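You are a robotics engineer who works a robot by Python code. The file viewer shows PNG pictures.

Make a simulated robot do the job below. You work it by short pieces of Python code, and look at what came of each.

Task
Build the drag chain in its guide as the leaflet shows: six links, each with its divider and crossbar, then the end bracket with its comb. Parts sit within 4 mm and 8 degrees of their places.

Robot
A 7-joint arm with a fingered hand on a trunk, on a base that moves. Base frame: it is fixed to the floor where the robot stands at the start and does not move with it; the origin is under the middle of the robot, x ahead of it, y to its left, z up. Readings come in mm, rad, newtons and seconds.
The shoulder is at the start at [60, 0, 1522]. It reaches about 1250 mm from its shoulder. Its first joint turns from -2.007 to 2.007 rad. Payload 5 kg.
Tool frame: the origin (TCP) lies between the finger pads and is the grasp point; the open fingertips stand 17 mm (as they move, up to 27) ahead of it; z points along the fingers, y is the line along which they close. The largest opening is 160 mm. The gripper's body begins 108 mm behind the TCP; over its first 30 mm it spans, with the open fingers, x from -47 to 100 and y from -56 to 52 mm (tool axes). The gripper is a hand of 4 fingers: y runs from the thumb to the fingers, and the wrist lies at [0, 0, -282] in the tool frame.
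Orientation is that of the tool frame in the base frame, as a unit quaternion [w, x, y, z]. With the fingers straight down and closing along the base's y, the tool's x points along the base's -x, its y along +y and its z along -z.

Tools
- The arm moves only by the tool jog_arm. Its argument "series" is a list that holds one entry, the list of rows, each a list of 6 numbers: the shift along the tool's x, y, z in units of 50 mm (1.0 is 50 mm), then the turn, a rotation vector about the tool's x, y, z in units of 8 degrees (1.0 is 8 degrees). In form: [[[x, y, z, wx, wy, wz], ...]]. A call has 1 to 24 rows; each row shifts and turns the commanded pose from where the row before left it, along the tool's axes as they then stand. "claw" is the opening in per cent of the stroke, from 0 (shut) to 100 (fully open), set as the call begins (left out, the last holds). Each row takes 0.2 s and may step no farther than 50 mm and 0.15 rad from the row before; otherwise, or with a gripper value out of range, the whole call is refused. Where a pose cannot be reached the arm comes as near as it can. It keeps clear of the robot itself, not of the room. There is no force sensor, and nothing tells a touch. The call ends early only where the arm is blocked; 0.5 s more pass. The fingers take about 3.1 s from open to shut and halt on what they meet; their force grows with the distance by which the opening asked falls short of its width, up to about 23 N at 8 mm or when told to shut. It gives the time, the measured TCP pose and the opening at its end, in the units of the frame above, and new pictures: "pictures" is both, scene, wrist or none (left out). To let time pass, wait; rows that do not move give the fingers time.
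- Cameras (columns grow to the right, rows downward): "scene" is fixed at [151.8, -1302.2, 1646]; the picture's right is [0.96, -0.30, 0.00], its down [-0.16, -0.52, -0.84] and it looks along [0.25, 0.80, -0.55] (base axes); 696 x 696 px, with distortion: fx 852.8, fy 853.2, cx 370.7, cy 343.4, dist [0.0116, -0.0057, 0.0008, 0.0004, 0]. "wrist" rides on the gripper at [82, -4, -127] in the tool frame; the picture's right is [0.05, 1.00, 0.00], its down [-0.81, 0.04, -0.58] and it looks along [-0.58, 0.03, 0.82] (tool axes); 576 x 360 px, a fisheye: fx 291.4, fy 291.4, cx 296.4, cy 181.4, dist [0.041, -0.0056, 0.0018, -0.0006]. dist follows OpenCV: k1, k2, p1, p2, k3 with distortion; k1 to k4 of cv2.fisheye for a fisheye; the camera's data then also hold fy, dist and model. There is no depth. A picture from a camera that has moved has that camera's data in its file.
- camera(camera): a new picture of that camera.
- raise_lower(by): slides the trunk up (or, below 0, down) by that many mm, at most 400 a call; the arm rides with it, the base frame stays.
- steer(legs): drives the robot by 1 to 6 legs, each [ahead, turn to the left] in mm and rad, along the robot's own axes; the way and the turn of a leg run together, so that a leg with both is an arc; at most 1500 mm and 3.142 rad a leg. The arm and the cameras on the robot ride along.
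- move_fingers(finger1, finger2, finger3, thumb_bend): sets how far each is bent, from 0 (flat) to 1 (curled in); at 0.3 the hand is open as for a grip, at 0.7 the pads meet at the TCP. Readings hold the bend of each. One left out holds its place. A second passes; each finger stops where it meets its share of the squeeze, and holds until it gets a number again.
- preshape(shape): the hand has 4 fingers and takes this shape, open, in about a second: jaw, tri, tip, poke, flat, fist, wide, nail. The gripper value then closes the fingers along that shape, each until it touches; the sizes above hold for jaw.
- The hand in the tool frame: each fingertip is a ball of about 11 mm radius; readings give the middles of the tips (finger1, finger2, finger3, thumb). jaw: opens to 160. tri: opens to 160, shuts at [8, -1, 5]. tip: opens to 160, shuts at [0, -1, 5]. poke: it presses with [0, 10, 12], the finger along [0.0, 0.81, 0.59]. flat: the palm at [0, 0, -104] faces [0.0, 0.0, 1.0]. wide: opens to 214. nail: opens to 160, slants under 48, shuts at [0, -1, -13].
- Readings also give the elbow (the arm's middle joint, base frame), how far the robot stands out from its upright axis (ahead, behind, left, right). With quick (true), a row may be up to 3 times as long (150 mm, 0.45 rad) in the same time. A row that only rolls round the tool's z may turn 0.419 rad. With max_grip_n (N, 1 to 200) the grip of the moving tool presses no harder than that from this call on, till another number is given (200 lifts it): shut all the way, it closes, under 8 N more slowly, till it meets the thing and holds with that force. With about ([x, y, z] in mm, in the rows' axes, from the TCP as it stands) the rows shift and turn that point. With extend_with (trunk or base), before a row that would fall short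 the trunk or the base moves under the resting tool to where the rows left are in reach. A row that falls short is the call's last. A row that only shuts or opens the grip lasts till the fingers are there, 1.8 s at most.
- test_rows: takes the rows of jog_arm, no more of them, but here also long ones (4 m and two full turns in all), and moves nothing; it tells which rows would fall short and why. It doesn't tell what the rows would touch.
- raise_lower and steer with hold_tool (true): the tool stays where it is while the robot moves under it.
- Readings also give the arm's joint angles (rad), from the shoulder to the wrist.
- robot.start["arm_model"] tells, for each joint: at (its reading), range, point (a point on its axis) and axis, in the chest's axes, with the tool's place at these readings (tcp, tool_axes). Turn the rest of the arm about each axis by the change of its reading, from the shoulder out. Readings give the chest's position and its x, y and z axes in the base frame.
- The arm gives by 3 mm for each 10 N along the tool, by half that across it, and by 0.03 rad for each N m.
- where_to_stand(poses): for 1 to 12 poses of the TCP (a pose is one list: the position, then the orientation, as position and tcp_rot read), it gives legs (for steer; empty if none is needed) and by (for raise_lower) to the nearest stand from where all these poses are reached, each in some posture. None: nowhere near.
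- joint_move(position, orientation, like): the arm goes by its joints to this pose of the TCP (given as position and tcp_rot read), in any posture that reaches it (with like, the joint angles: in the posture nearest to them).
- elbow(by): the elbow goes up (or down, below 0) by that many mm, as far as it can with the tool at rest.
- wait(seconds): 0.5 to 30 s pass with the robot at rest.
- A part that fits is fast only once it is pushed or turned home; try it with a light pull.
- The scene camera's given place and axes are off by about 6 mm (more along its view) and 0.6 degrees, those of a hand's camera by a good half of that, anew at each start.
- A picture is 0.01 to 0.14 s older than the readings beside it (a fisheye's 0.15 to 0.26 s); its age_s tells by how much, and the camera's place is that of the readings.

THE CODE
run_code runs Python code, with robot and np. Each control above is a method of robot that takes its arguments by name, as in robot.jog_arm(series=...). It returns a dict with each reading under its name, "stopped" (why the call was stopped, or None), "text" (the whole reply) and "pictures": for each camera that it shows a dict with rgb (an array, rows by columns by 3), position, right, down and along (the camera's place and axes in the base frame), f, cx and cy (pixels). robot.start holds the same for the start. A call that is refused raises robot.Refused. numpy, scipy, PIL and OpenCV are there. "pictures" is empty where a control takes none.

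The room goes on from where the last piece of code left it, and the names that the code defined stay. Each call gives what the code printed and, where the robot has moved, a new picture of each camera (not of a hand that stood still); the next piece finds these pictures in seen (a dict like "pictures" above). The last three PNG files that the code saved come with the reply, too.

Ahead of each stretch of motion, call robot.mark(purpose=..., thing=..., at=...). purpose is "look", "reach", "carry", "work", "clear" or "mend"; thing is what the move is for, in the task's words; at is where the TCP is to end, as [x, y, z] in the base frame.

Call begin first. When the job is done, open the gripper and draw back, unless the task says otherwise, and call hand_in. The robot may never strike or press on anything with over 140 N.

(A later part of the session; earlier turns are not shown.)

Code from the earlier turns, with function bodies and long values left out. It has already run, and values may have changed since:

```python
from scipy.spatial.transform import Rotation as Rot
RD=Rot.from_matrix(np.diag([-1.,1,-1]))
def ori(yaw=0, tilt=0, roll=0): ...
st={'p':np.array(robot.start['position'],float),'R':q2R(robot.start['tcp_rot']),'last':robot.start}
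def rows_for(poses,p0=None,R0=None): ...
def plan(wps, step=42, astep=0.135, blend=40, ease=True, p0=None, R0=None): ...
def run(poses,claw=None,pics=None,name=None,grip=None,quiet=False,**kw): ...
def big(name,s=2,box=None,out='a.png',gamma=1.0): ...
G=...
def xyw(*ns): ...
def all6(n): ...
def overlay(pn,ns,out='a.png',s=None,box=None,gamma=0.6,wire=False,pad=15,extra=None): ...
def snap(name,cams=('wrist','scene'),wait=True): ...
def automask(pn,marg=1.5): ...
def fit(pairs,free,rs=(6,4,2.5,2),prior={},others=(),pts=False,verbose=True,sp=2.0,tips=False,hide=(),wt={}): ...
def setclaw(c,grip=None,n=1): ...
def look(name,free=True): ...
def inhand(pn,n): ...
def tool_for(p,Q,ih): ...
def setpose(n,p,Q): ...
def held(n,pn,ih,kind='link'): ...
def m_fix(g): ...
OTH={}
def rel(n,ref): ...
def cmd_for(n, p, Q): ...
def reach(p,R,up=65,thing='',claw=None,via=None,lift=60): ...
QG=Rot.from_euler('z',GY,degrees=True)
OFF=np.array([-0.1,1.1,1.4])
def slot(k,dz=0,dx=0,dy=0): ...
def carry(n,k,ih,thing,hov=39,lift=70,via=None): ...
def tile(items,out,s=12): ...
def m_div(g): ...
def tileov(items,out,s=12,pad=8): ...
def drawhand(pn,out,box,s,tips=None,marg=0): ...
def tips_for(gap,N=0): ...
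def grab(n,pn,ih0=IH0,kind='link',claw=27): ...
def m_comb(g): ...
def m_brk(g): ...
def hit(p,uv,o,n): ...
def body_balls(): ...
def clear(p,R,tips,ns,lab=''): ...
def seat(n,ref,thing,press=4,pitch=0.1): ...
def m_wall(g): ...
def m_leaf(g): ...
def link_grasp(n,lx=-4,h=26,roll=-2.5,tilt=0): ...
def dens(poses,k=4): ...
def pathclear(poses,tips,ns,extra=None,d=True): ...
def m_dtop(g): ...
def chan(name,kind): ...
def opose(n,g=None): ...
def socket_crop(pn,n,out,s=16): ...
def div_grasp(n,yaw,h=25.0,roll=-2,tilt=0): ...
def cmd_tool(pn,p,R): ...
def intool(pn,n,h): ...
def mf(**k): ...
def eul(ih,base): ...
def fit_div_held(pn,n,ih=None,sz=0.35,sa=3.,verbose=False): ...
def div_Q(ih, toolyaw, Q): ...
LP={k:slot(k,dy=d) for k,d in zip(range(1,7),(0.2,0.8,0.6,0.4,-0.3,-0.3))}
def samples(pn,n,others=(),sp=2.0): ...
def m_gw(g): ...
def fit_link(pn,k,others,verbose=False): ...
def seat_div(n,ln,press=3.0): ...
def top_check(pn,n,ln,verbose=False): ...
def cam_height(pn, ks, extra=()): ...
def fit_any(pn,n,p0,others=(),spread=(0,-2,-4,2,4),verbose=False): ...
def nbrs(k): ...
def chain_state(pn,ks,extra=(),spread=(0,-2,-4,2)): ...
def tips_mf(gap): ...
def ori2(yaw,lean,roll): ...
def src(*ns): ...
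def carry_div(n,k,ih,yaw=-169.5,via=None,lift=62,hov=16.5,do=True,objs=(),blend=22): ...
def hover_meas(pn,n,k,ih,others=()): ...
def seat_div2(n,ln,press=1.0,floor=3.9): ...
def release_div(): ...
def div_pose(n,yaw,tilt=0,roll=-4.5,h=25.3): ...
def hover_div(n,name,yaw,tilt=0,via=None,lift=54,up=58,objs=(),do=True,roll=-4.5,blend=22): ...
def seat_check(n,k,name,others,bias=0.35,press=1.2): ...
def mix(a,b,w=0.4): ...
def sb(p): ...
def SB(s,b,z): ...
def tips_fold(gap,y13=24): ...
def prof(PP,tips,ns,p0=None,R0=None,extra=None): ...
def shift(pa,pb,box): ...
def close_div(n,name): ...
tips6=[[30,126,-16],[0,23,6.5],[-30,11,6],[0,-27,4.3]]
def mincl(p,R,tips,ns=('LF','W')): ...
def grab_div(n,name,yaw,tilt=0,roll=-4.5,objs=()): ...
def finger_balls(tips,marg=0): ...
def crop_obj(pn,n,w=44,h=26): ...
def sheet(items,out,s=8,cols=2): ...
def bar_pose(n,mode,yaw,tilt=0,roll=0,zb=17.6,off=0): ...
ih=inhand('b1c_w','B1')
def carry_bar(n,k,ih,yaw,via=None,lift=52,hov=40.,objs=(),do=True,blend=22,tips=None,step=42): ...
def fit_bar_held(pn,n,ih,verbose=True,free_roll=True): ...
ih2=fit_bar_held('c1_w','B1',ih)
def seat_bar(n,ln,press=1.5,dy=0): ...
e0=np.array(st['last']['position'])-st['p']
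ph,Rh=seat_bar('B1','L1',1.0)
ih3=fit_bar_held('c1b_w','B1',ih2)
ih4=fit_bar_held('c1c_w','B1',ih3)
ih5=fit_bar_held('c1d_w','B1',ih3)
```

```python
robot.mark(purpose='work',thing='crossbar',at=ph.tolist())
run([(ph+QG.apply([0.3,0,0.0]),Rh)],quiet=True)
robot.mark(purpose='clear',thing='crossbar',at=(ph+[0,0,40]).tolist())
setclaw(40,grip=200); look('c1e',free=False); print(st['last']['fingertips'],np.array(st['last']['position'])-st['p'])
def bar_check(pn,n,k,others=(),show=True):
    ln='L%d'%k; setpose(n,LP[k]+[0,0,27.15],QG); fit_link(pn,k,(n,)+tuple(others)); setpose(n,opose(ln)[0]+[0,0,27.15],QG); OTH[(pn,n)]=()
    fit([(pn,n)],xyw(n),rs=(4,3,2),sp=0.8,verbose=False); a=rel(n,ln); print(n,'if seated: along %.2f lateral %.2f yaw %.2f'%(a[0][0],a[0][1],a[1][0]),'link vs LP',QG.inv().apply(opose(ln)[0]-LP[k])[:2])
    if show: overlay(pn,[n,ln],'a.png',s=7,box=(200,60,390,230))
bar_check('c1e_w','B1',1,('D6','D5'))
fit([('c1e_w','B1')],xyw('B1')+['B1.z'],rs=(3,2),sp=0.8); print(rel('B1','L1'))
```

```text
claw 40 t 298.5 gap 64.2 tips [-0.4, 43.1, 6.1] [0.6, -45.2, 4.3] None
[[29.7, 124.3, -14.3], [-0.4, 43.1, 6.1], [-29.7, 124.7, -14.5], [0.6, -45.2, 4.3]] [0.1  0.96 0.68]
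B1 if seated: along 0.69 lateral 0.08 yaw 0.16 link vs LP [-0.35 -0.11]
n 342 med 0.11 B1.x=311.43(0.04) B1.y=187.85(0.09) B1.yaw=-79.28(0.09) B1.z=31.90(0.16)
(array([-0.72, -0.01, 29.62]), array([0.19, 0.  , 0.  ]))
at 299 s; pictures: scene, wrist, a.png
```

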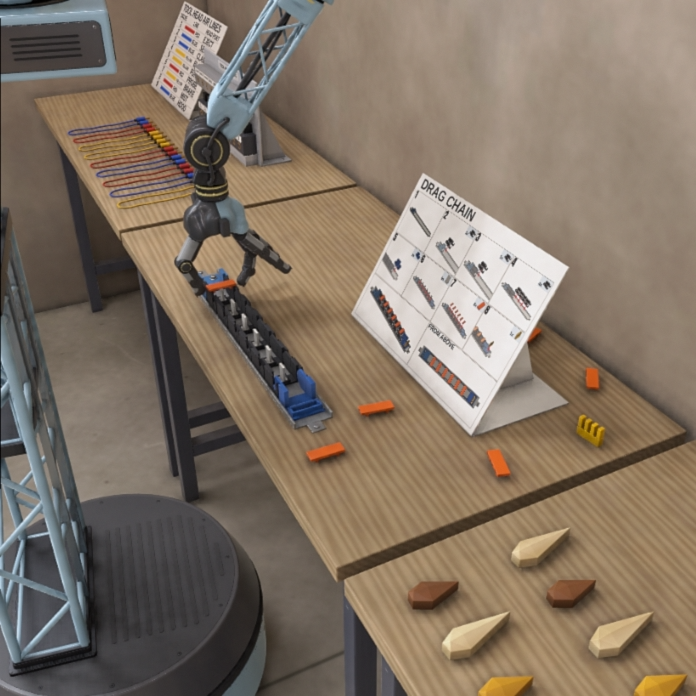

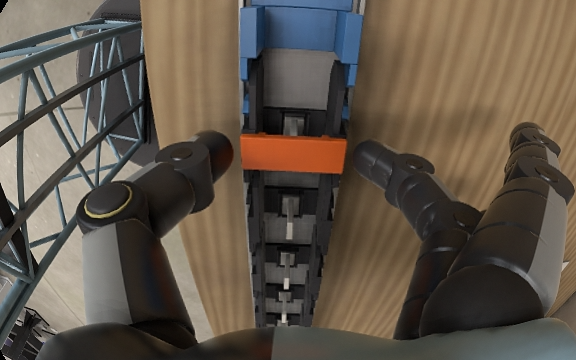

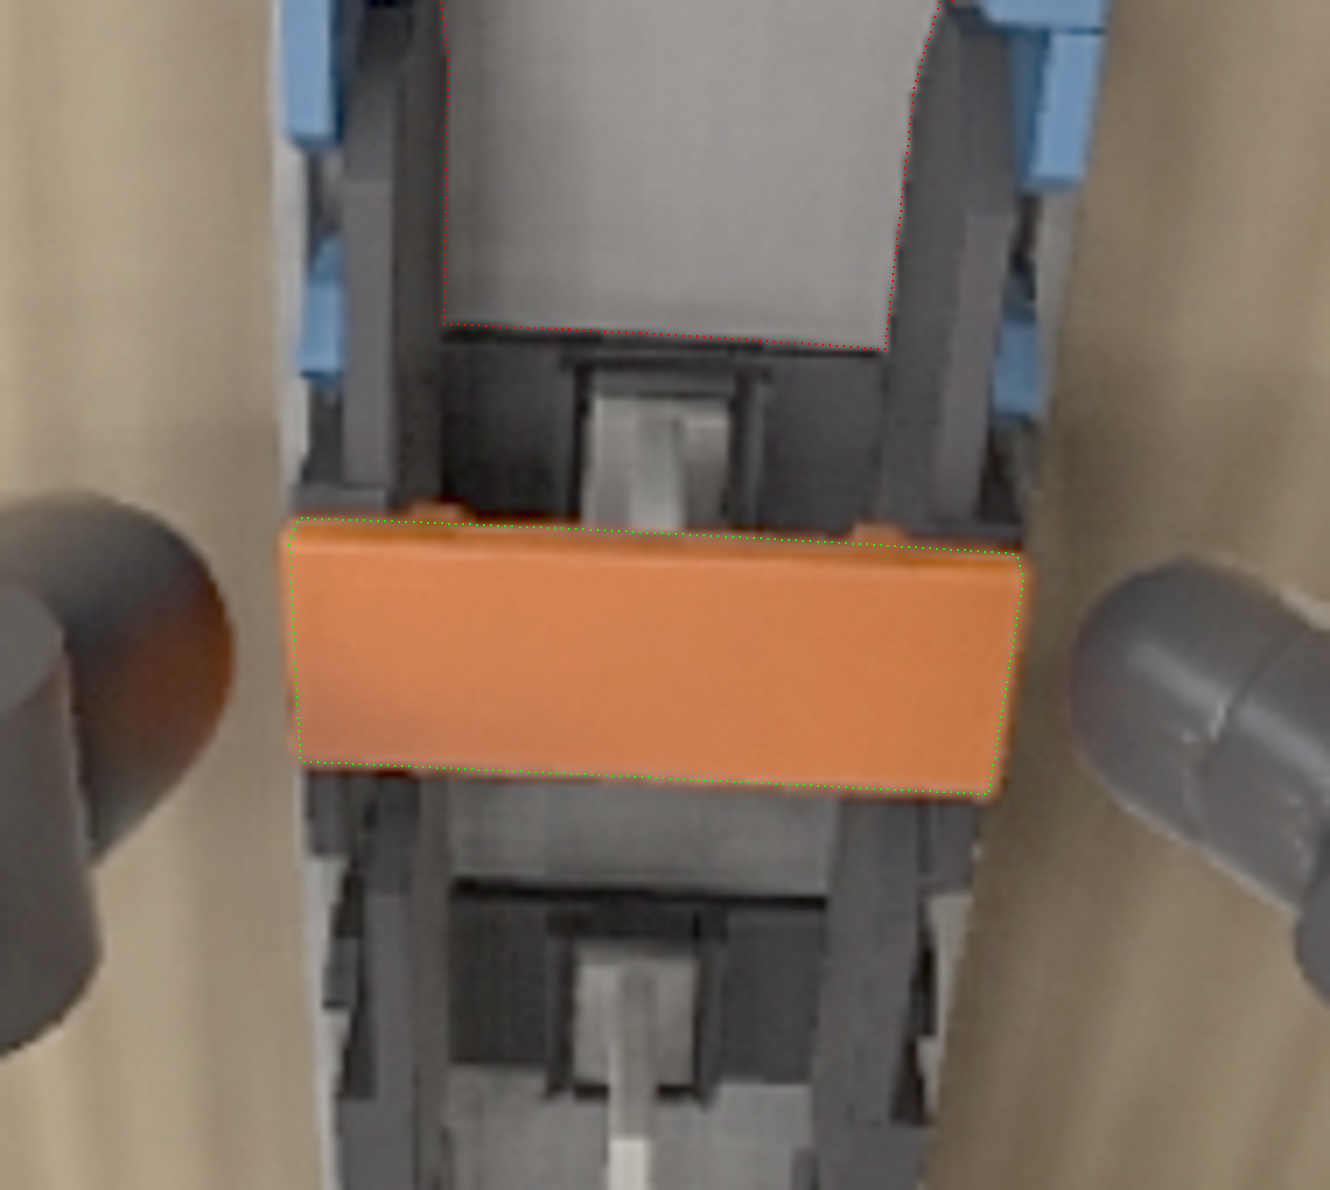

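```python
G.update(b0=6.0,b1=10.0,bw=19.9,bl=55.8); SEATB=29.0
fit([('c1e_w','B1')],xyw('B1')+['B1.z'],rs=(3,2),sp=0.8); print(rel('B1','L1'))
OTH[('d5c_w','B6')]=()
fit([('d5_w','B6'),('d5b_w','B6'),('d5c_w','B6')],xyw('B6'),rs=(4,3,2),sp=1.0); print(sb(opose('B6')[0]))
setpose('B1',LP[1]+[0,0,SEATB],QG)
def tipsW(gap,c3=True): return [[30,126,-16],[0,gap/2+11,6.8],[-30,-23,-35] if c3 else [-30,126,-16],[0,-gap/2-13,4.3]]
for t in(2,3,4,5,6):
    for ro in(0,-2):
        p,R=bar_pose('B6','W',34,t,ro,zb=17.3); print(t,ro,np.round(mincl(p,R,tipsW(31)),1),np.round(mincl(p+[0,0,28],R,tipsW(31)),1))
p,R=bar_pose('B6','W',34,4,-1,zb=17.3); clear(p,R,tipsW(31),['LF','W','B6'])
pB6,RB6=p,R; top=st['p']+[0,0,40]
RIN=[(SB(560,40,885),ori(-45,0,-3)),(SB(535,205,872),ori(-30,-2,-4)),(SB(480,231,866),ori(-30,-2,-4)),(SB(262,232,864),ori(-30,-2,-4)),(SB(215,243,852),ori(3,3,-2)),(pB6-OFF+[0,0,27],RB6)]
PP=plan(RIN,blend=30,p0=top,R0=st['R'],step=36,astep=0.12); print(len(PP)); prof(PP[9:],tipsW(31),['LF','W'])
print(robot.test_rows(series=[rows_for([(top,st['R'])]+RIN+[(pB6,RB6)])])['text'])
```

```text
n 343 med 0.11 B1.x=311.65(0.04) B1.y=186.80(0.09) B1.yaw=-79.27(0.09) B1.z=31.85(0.16)
(array([ 0.36,  0.02, 29.57]), array([0.2, 0. , 0. ]))
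n 826 med 0.25 B6.x=833.91(0.02) B6.y=-110.12(0.02) B6.yaw=123.94(0.05)
[187.79 249.89]
2 0 [18.6  3.9] [33.6  3.9]
2 -2 [23.  -0.1] [35.3 -0.1]
3 0 [18.1  8.4] [32.5  8.4]
3 -2 [21.8  4.5] [34.3  4.5]
4 0 [14. 13.] [29.8 13. ]
4 -2 [17.5  9.1] [32.7  9.1]
5 0 [ 9.8 15.1] [26.1 15.1]
5 -2 [13.2 13.2] [28.9 13.2]
6 0 [ 5.5 17.3] [22.4 17.3]
6 -2 [ 8.9 15.3] [25.2 15.3]
 table [22.4 -0.  36.4 -0.5] LF:[19.7 36.  82.  59.1] palm 64 wrist 16 cam 43 W:[101.3  66.1  21.4  28.1] palm 12 wrist 11 cam 116 B6:[84.3  5.6 26.3  5.7]
30
[548. 122.] 879 [-38.   1.   3.] LF 53 | W 128
[542. 157.] 876 [-34.   1.   4.] LF 46 | W 94
[535. 191.] 873 [-30.   2.   4.] LF 51 | W 59
[512. 216.] 870 [-30.   2.   4.] LF 52 | W 34
[480. 228.] 867 [-30.   2.   4.] LF 35 | W 22[0, 0, -282]
[445. 231.] 866 [-30.   2.   4.] LF 26[22, -28, -150] | W 16[30, 126, -16]
[410. 231.] 865 [-30.   2.   4.] LF 25[84, -4, -131] | W 15[30, 126, -16]
[375. 231.] 865 [-30.   2.   4.] LF 15[84, -4, -131] | W 15[30, 126, -16]
[340. 232.] 865 [-30.   2.   4.] LF 15[84, -4, -131] | W 15[30, 126, -16]
[305. 232.] 864 [-30.   2.   4.] LF 10[84, -4, -131] | W 15[30, 126, -16]
[274. 232.] 864 [-29.   2.   4.] LF 15[84, -4, -131] | W 17[30, 126, -16]
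[259. 234.] 862 [-22.   1.   4.] LF 13[84, -4, -131] | W 18[0, 0, -282]
[243. 236.] 859 [-16.  -0.   3.] LF 13[84, -4, -131] | W 17[0, 0, -282]
[232. 239.] 856 [-9. -1.  3.] LF 13[84, -4, -131] | W 17[0, 0, -282]
[224. 241.] 854 [-2. -2.  3.] LF 14[84, -4, -131] | W 17[-52, 0, -122]
[217. 243.] 852 [ 4. -3.  2.] LF 15[84, -4, -131] | W 15[-52, 0, -122]
[209. 244.] 850 [11. -3.  2.] LF 18[84, -4, -131] | W 13[-52, 0, -122]
[202. 246.] 848 [18. -4.  2.] LF 21[84, -4, -131] | W 12[-52, 0, -122]
[195. 247.] 846 [24. -4.  1.] LF 26[84, -4, -131] | W 12[-52, 0, -122]
[189. 249.] 844 [31. -4.  1.] LF 30[0, 0, -282] | W 12[0, 0, -282]
[186. 249.] 843 [34. -4.  1.] LF 30[0, 0, -282] | W 11[0, 0, -282]
every row is in reach
fingertips at the last pose, as now bent (base frame): [[738.0, -25.0, 833.0], [809.0, -75.0, 812.0], [787.0, 9.0, 837.0], [858.0, -148.0, 813.0]]
at 299 s; pictures: scene, wrist
```

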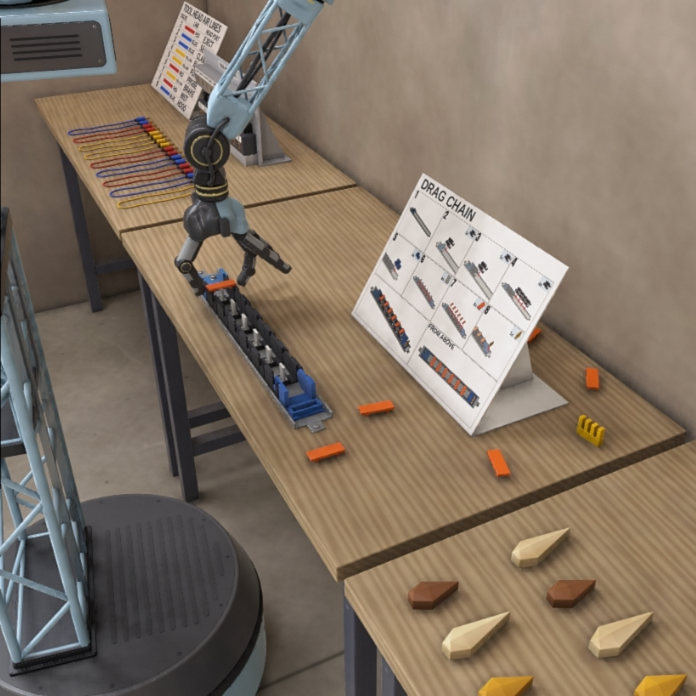

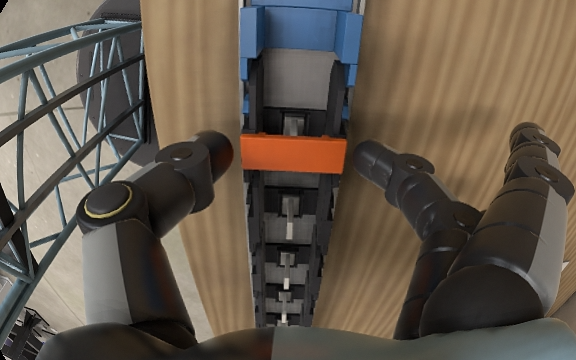

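```python
pB6,RB6=bar_pose('B6','W',34,4.5,-0.5,zb=17.3)
robot.mark(purpose='clear',thing='crossbar',at=top.tolist())
run(plan([(top,st['R'])],step=25),quiet=True)
robot.mark(purpose='reach',thing='crossbar',at=pB6.tolist())
mf(finger1=0,finger2=0.63,finger3=0.92,thumb_bend=0.625)
run(plan(RIN[:3],blend=45,step=44))
print(st['last']['bend'],st['last']['fingertips'])
assert st['last']['bend'][2]>0.88 and not st['last']['stopped']
PP=plan(RIN[3:5]+[(pB6-OFF+[0,0,27],RB6)],blend=20,step=30,astep=0.11)
print(len(PP),np.min([mincl(p,R_,tipsW(31)) for p,R_ in dens(PP,3)],axis=0))
run(PP); look('b6'); print(st['last']['elbow'],st['last']['joint angles'],st['last']['fingertips'])
OTH[('b6_w','B6')]=(); fit([('b6_w','B6')],xyw('B6'),rs=(5,4,3,2),sp=1.0)
overlay('b6_w',['B6'],'a.png',s=9,pad=20)
```

```text
bend [0.0, 0.63, 0.32, 0.62] tips [[29.7, 125.6, -16.5], [0.4, 24.5, 6.0], [-29.8, 85.2, 9.0], [-0.5, -29.2, 3.6]] t 301.3
t 304.2 pos [761.8 173.3 864.5] err [ 0.27 -0.31 -1.5 ] rot err(deg, base) [-0.15  0.42  0.04] gap 144.3 stopped None
[0.0, 0.63, 0.77, 0.62] [[29.7, 125.6, -16.5], [0.4, 24.5, 6.0], [-30.1, -7.0, -0.8], [-0.5, -29.2, 3.6]]
Traceback (most recent call last):
  File "code155", line 8, in <module>
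    assert st['last']['bend'][2]>0.88 and not st['last']['stopped']
           ^^^^^^^^^^^^^^^^^^^^^^^^^^^^^^^^^^^^^^^^^^^^^^^^^^^^^^^^
AssertionError
at 304 s; pictures: scene, wrist
```

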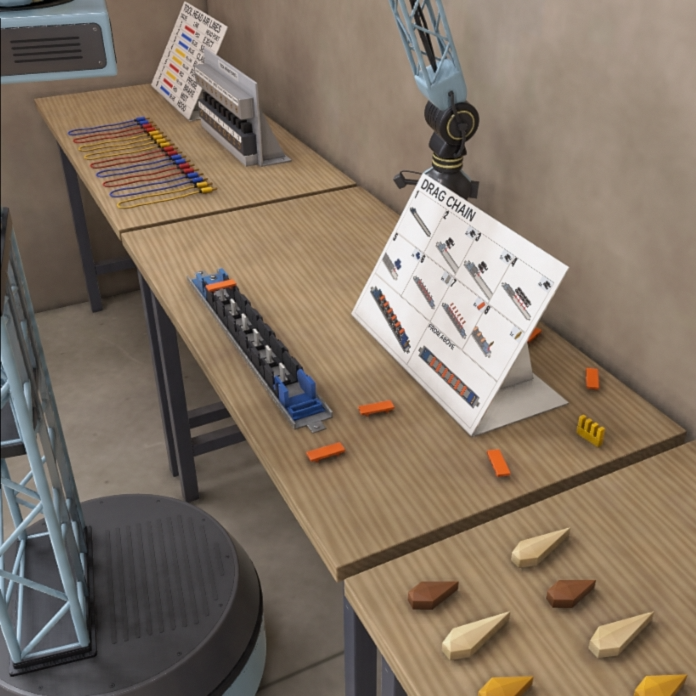

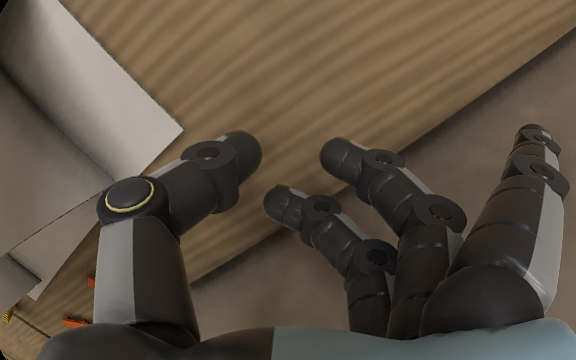

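```python
PP=plan(RIN[3:5]+[(pB6-OFF+[0,0,27],RB6)],blend=20,step=30,astep=0.11)
m=np.min([mincl(p,R_,tips6) for p,R_ in dens(PP,3)],axis=0); print(len(PP),m); assert m.min()>7
robot.mark(purpose='reach',thing='crossbar',at=pB6.tolist())
run(PP); look('b6'); print(st['last']['elbow'],st['last']['joint angles'],st['last']['fingertips'],st['last']['bend'])
OTH[('b6_w','B6')]=(); fit([('b6_w','B6')],xyw('B6'),rs=(5,4,3,2),sp=1.0)
overlay('b6_w',['B6'],'a.png',s=9,pad=20)
```

```text
19 [10.01 12.64]
t 308.5 pos [ 833.9 -112.7  842.6] err [ 0.22 -1.2  -0.6 ] rot err(deg, base) [-0.07  0.37  0.01] gap 144.5 stopped None
[541.1, -140.3, 1493.5] [0.298, 1.536, 0.241, 1.098, -0.377, 0.497, -2.126] [[29.7, 125.6, -16.5], [0.4, 24.5, 6.0], [-30.0, -22.3, -35.4], [-0.5, -29.2, 3.6]] [0.0, 0.63, 0.92, 0.62]
n 223 med 0.13 B6.x=834.04(0.05) B6.y=-109.71(0.04) B6.yaw=123.93(0.10)
at 309 s; pictures: scene, wrist, a.png
```

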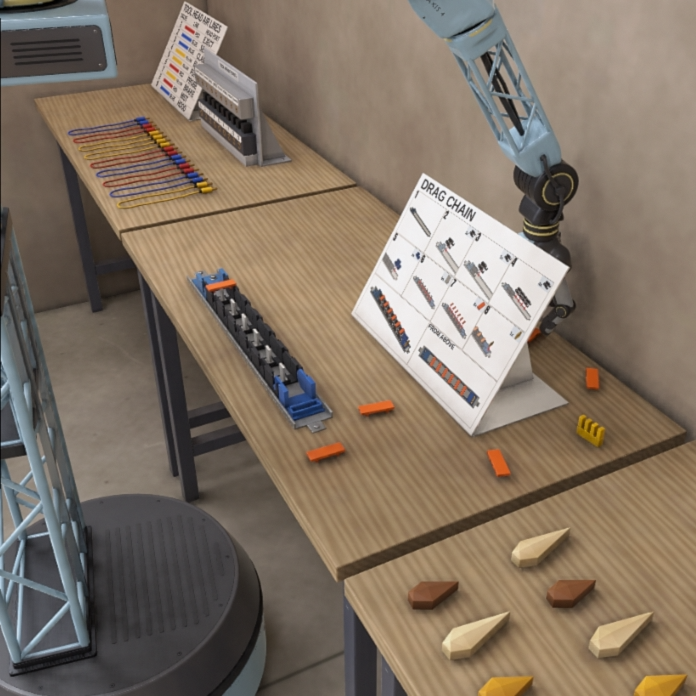

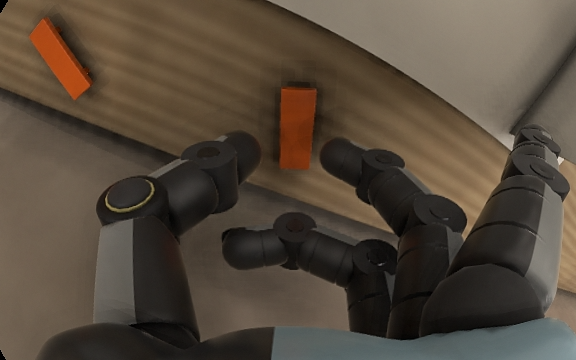

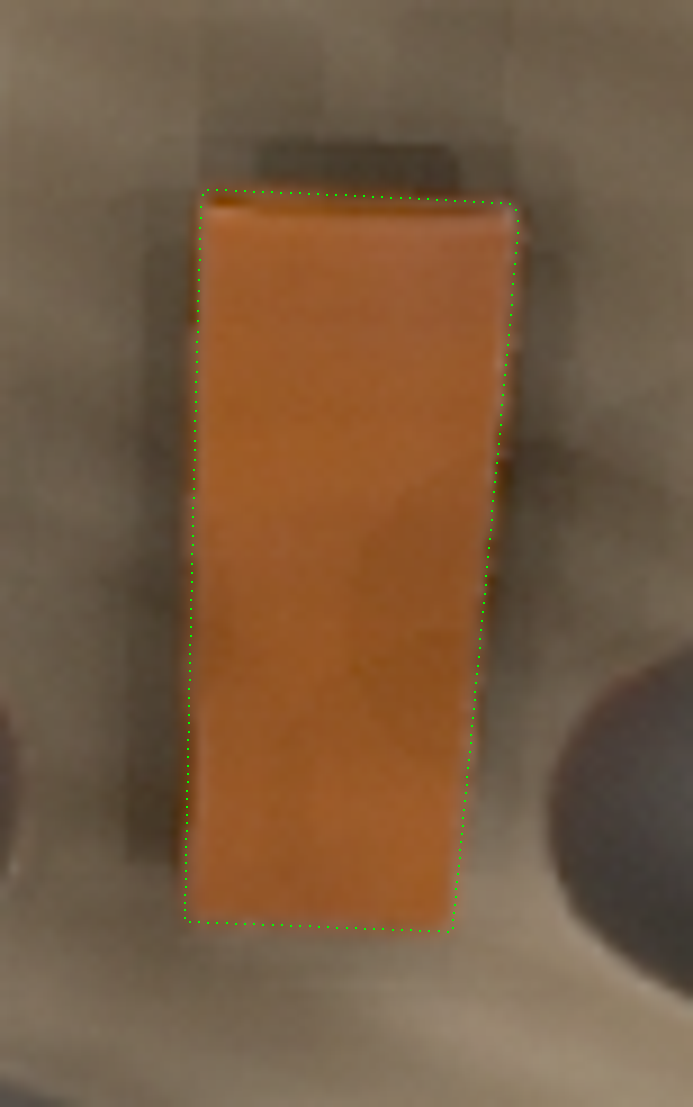

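```python
fit([('b6_w','B5')],xyw('B5'),rs=(5,4,3,2),sp=1.0); print(sb(opose('B5')[0]))
def grab_barW(n,name,yaw,tilt=0,roll=-0.5,zb=17.2,off=0,spare={}):
    p,R=bar_pose(n,'W',yaw,tilt,roll,zb=zb,off=off); pc,Rc=cmd_tool(name+'_w',p,R)
    robot.mark(purpose='reach',thing='crossbar',at=pc.tolist())
    run([(pc+[0,0,15],Rc),(pc+[0,0,5],Rc),(pc,Rc)])
    mf(finger2=0.673,thumb_bend=0.666,**spare); look(name+'c',free=False); pn=name+'c_w'; automask(pn,0.3); OTH[(pn,n)]=()
    fit([(pn,n)],xyw(n),rs=(4,3,2),sp=1.0); ih=inhand(pn,n); print(ih[0],(RD.inv()*ih[1]).as_euler('ZYX',degrees=True),st['last']['fingertips'])
    overlay(pn,[n],'a.png',s=7,pad=35); return ih
ih=grab_barW('B6','b6',34,4.5,-0.5)
```

```text
n 211 med 0.09 B5.x=875.27(0.05) B5.y=-267.71(0.06) B5.yaw=-28.02(0.16)
[ 25.28 261.52]
t 309.8 pos [ 833.6 -110.   819.7] err [ 0.06 -1.1   1.81] rot err(deg, base) [-0.32  0.37 -0.32] gap 144.6 stopped None
bend [0.0, 0.66, 0.92, 0.67] tips [[29.7, 125.6, -16.5], [-0.2, 17.3, 7.2], [-30.0, -22.3, -35.4], [-0.1, -21.3, 4.5]] t 311.1
n 186 med 0.16 B6.x=834.71(0.05) B6.y=-110.37(0.04) B6.yaw=123.87(0.10)
[ 0.64 -0.53 20.37] [89.99  0.36  4.22] [[29.7, 125.6, -16.5], [-0.2, 17.3, 7.2], [-30.0, -22.3, -35.4], [-0.1, -21.3, 4.5]]
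at 312 s; pictures: scene, wrist, a.png
```

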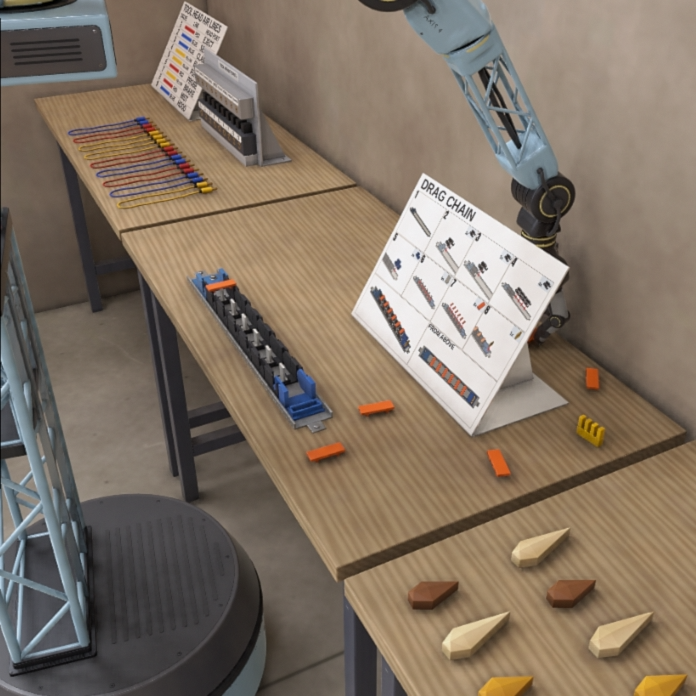

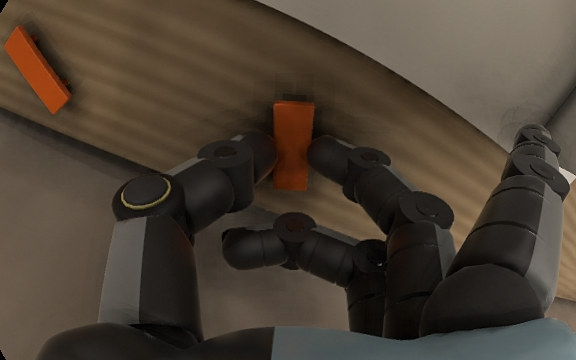

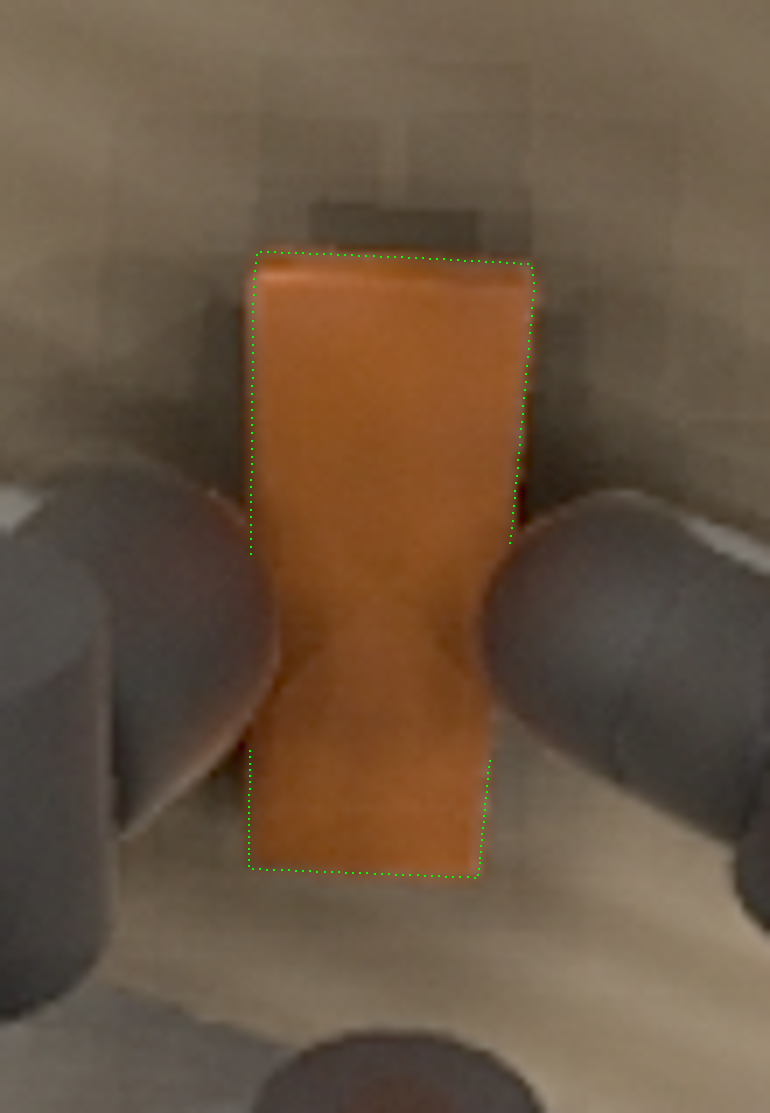

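```python
print(shift('e4b_s','b6c_s',(380,220,500,400)),shift('s0_s','b6c_s',(440,380,560,440)),st['last']['elbow'],np.array(st['last']['position'])-st['p'])
for pn in('b6_w','b6c_w'):
    setpose('B6',[834.2,-110,800.32],Rot.from_euler('z',123.9,degrees=True))
    fit([(pn,'B6')],xyw('B6')+['B6.z'],rs=(3,2),sp=0.8); print(inhand(pn,'B6')[0])
big('b6c_s',6,(480,150,620,370),'b.png',0.8)
```

```text
(array([0.02, 0.01], dtype=float32), 0.995) (array([-0.08, -0.05], dtype=float32), 0.95) [541.2, -132.6, 1472.0] [ 0.46 -1.5   2.91]
n 282 med 0.12 B6.x=834.00(0.11) B6.y=-109.74(0.08) B6.yaw=123.94(0.09) B6.z=0.10(0.24)
[ 1.49  1.89 42.43]
n 236 med 0.12 B6.x=834.52(0.10) B6.y=-110.51(0.08) B6.yaw=123.87(0.08) B6.z=0.43(0.20)
[ 0.85 -0.54 19.93]
at 312 s; pictures: b.png
```

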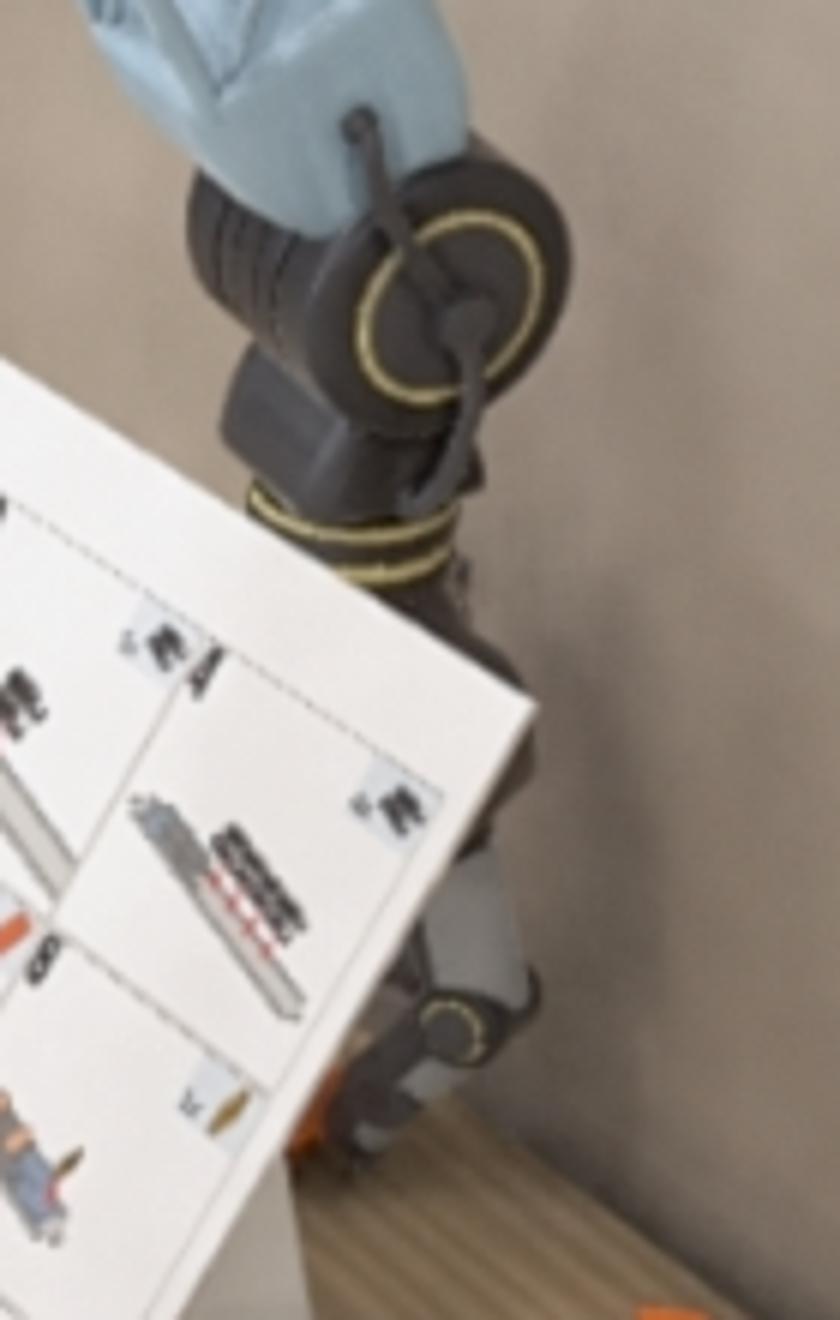

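```python
ih=inhand('b6c_w','B6'); ih=(ih[0]+[0,0,0.2],ih[1])
robot.mark(purpose='carry',thing='crossbar',at=(LP[2]+[0,0,49]).tolist())
p0=st['p'].copy(); R0=st['R']
run([(p0+[0,0,d],R0) for d in(4,10,18,26)]); look('b6d'); print(st['last']['fingertips'])
held('B6','b6d_w',ih,'bar'); automask('b6d_w',0.3); OTH[('b6d_w','B6')]=()
fit([('b6d_w','B6')],all6('B6'),rs=(4,3,2),sp=0.8,prior={'B6.z':1.0,'B6.pitch':3,'B6.roll':3}); i2=inhand('b6d_w','B6'); print(i2[0],(RD.inv()*i2[1]).as_euler('ZYX',degrees=True))
sheet([(k,(250,85,340,205)) for k in('b6c_w','b6d_w')],'c.png',s=7)
```

```text
t 312.8 pos [ 833.4 -109.7  844.3] err [-0.14 -0.8   0.41] rot err(deg, base) [-0.25  0.51 -0.2 ] gap 136.9 stopped None
[[29.7, 125.6, -16.5], [0.3, 19.2, 7.8], [-30.0, -22.3, -35.4], [0.7, -20.8, 4.8]]
n 250 med 0.13 B6.x=833.55(0.19) B6.y=-108.56(0.17) B6.z=22.54(0.33) B6.yaw=123.72(0.09) B6.pitch=-1.00(0.71) B6.roll=-0.39(0.29)
[ 0.9   0.77 21.06] [89.76 -0.37  3.89]
at 313 s; pictures: scene, wrist, c.png
```

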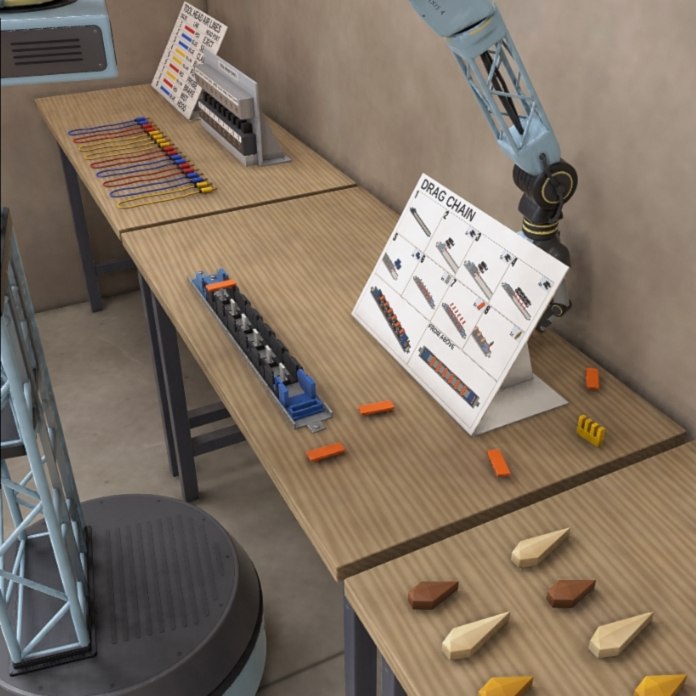

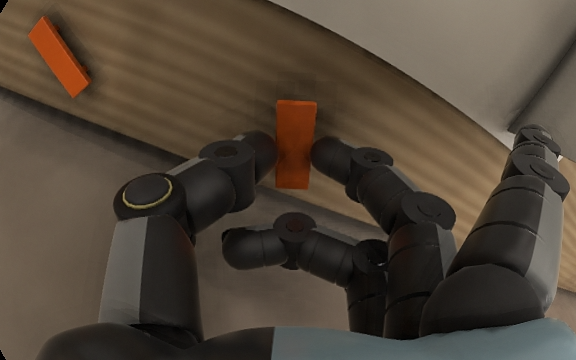

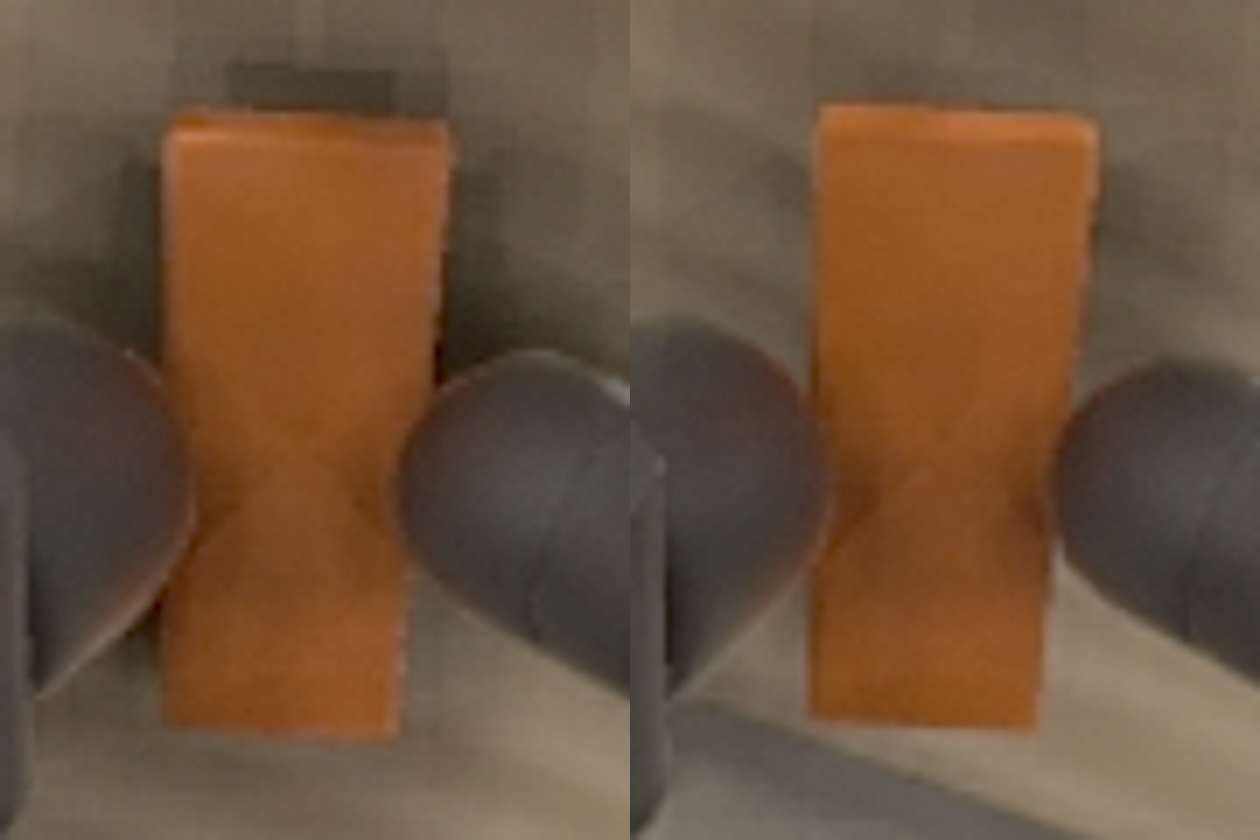

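```python
mf(finger2=0.672,thumb_bend=0.665); look('b6e'); print(st['last']['fingertips'])
held('B6','b6e_w',i2,'bar'); automask('b6e_w',0.3); OTH[('b6e_w','B6')]=()
fit([('b6e_w','B6')],all6('B6'),rs=(4,3,2),sp=0.8,prior={'B6.z':1.0,'B6.pitch':3,'B6.roll':3}); ih=inhand('b6e_w','B6'); print(ih[0],(RD.inv()*ih[1]).as_euler('ZYX',degrees=True))
sheet([(k,(250,85,340,205)) for k in('b6d_w','b6e_w')],'c.png',s=7)
tips=st['last']['fingertips']
ROUT=[(SB(215,243,852),ori(3,3,-2)),(SB(262,232,864),ori(-30,-2,-4)),(SB(480,231,866),ori(-30,-2,-4)),(SB(535,205,872),ori(-30,-2,-4))]
PA=plan(ROUT,blend=20,step=32,astep=0.12)
ex=[(ih[0]+ih[1].apply([0,dy,6]),10.) for dy in(-20,0,20)]
print(len(PA)); pathclear(PA,tips,['LF','W'],extra=ex)
```

```text
bend [0.0, 0.66, 0.92, 0.65] tips [[29.7, 125.6, -16.5], [-0.3, 19.1, 6.1], [-30.0, -22.3, -35.4], [0.1, -18.6, 2.4]] t 314.2
[[29.7, 125.6, -16.5], [0.2, 19.9, 5.9], [-30.0, -22.3, -35.4], [0.1, -18.6, 2.4]]
n 241 med 0.15 B6.x=834.10(0.23) B6.y=-108.22(0.15) B6.z=23.74(0.37) B6.yaw=123.29(0.11) B6.pitch=4.93(0.74) B6.roll=-1.57(0.34)
[ 0.13  0.73 19.92] [89.78  5.57  2.73]
19
LF 10 (at [796.  -5. 864.], ball [  84.   -4. -131.]); W 13 (at [829. -99. 847.], ball [ -52.    0. -122.])
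at 315 s; pictures: scene, wrist, c.png
```

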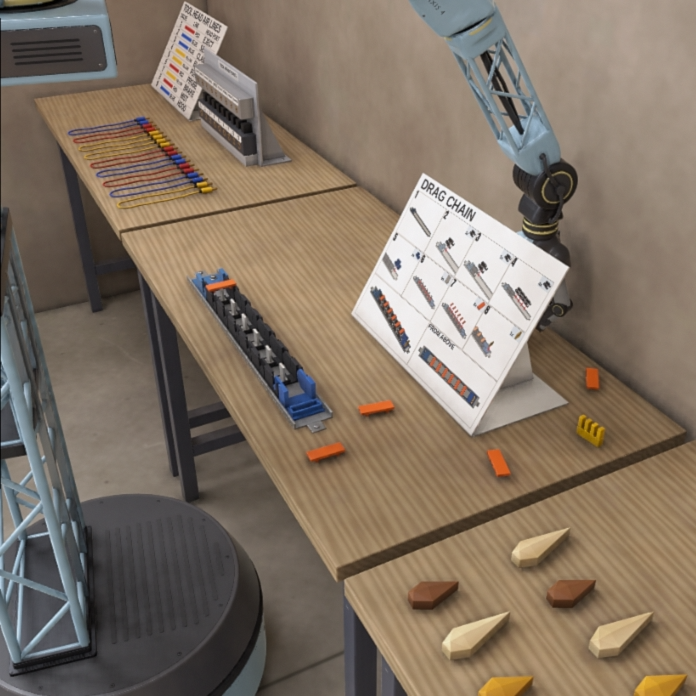

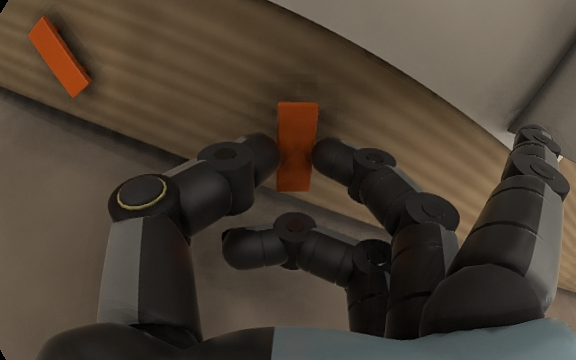

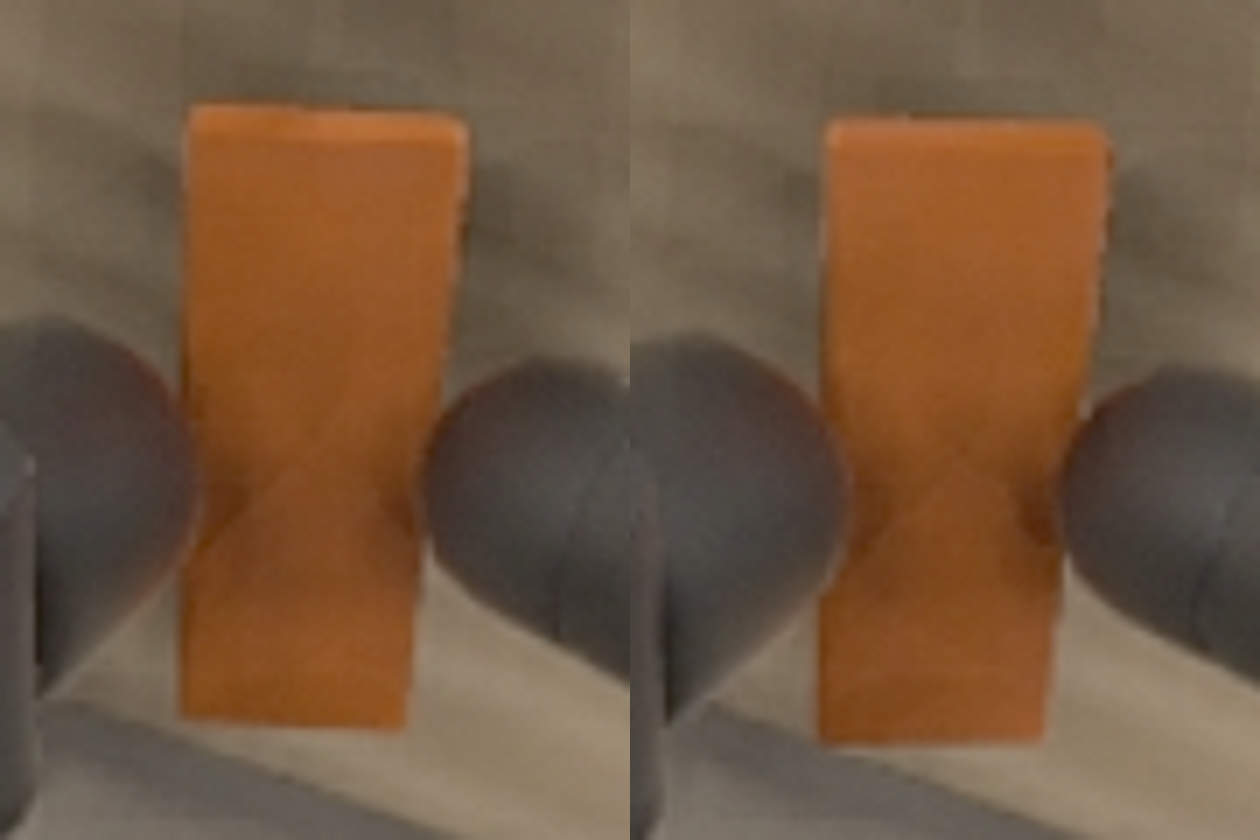

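```python
st['last']=robot.wait(seconds=1.5); snap('b6f',wait=False); print(st['last']['fingertips'])
print(shift('b6e_w','b6f_w',(268,92,326,130)),shift('b6e_w','b6f_w',(268,172,320,200)))
```

```text
[[29.7, 125.6, -16.5], [0.2, 19.9, 5.9], [-30.0, -22.3, -35.4], [0.1, -18.6, 2.4]]
(array([-0.04,  0.05], dtype=float32), 0.996) (array([0.05, 0.03], dtype=float32), 0.999)
at 316 s; pictures: scene, wrist
```

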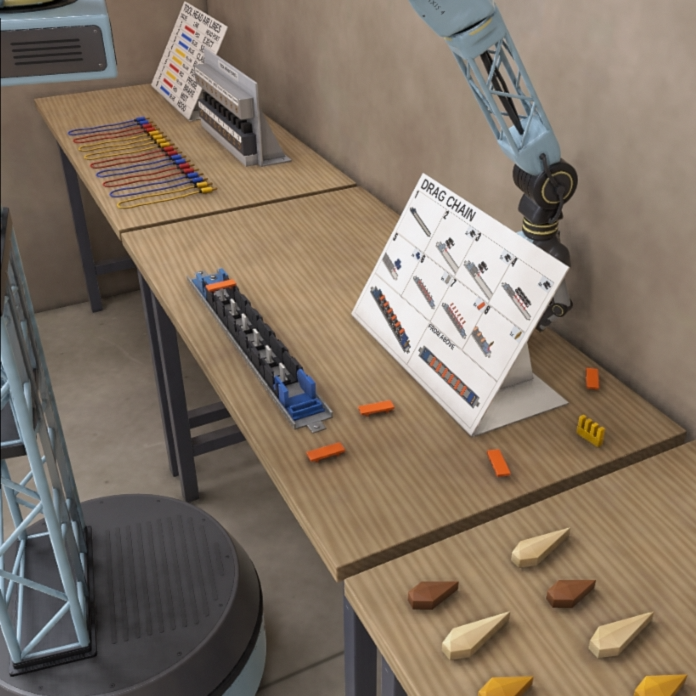

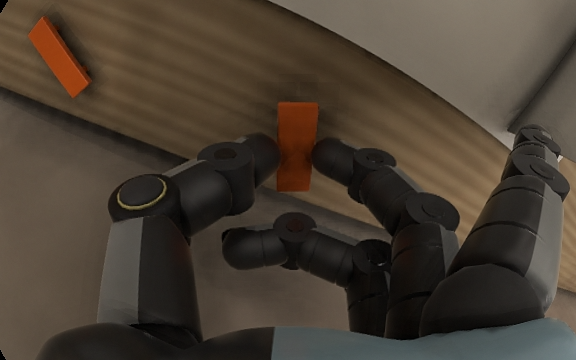

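```python
robot.mark(purpose='carry',thing='crossbar',at=(LP[2]+[0,0,49]).tolist())
PA=plan(ROUT[:3],blend=20,step=32,astep=0.12); run(PA)
PP=carry_bar('B6',2,ih,10.5,via=[(SB(540,200,872),ori(-28,-2,-4)),(SB(555,30,885),ori(-10,0,-4))],lift=0,objs=('LF','W','L1','L2','L3','B1'),blend=30,step=40)
look('c2'); print(st['last']['fingertips'])
def bar_hover(pn,n,k,ih,others=(),sz=0.3):
    held(n,pn,ih,'bar'); automask(pn,0.3); OTH[(pn,n)]=()
    fit([(pn,n)],all6(n),rs=(4,3,2),sp=0.8,prior={n+'.z':sz,n+'.pitch':2,n+'.roll':1.5}); i2=inhand(pn,n); print('inhand',i2[0],(RD.inv()*i2[1]).as_euler('ZYX',degrees=True))
    fit_link(pn,k,(n,)+tuple(others),verbose=True); print('link vs LP',QG.inv().apply(opose('L%d'%k)[0]-LP[k]),'rel',*rel(n,'L%d'%k))
    overlay(pn,[n,'L%d'%k],'a.png',s=7,box=(205,60,385,230)); return i2
ih2=bar_hover('c2_w','B6',2,ih,('B1','D5','D4'))
```

```text
t 320.1 pos [762.  173.4 865.2] err [ 0.47 -0.21 -0.8 ] rot err(deg, base) [-0.16 -0.05 -0.09] gap 134.3 stopped None
LF 39 (at [758. 178. 866.], ball [  22.  -28. -150.]); W 21 (at [758. 178. 866.], ball [   0.    0. -282.]); L1 16 (at [323. 123. 861.], ball [-20.   1.  15.]); L2 1 (at [323. 123. 861.], ball [-20.   1.  15.]); L3 14 (at [323. 123. 861.], ball [  0. -19.   2.]); B1 23 (at [323. 123. 861.], ball [ 0. 34. -6.])
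15 rows; P [323.14 122.66 860.94] yaw [10.75 -2.75  5.56]
t 323.5 pos [323.5 123.4 862.4] err [0.36 0.74 1.46] rot err(deg, base) [-0.31  0.24  0.04] gap 134.1 stopped None
[[29.7, 125.6, -16.5], [0.2, 19.9, 5.9], [-30.0, -22.3, -35.4], [0.0, -18.4, 1.6]]
n 236 med 0.16 B6.x=323.36(0.16) B6.y=125.46(0.10) B6.z=42.03(0.24) B6.yaw=100.53(0.10) B6.pitch=0.60(0.71) B6.roll=0.72(0.24)
inhand [ 0.34  0.76 20.11] [89.83  6.02  3.15]
n 90 med 0.08 L2.x=322.71(0.08) L2.y=126.11(0.06) L2.yaw=-79.50(0.16)
link vs LP [ 0.3 -0.7  0. ] rel [ 0.75  0.51 39.76] [180.     0.6    0.72]
at 324 s; pictures: scene, wrist, a.png
```

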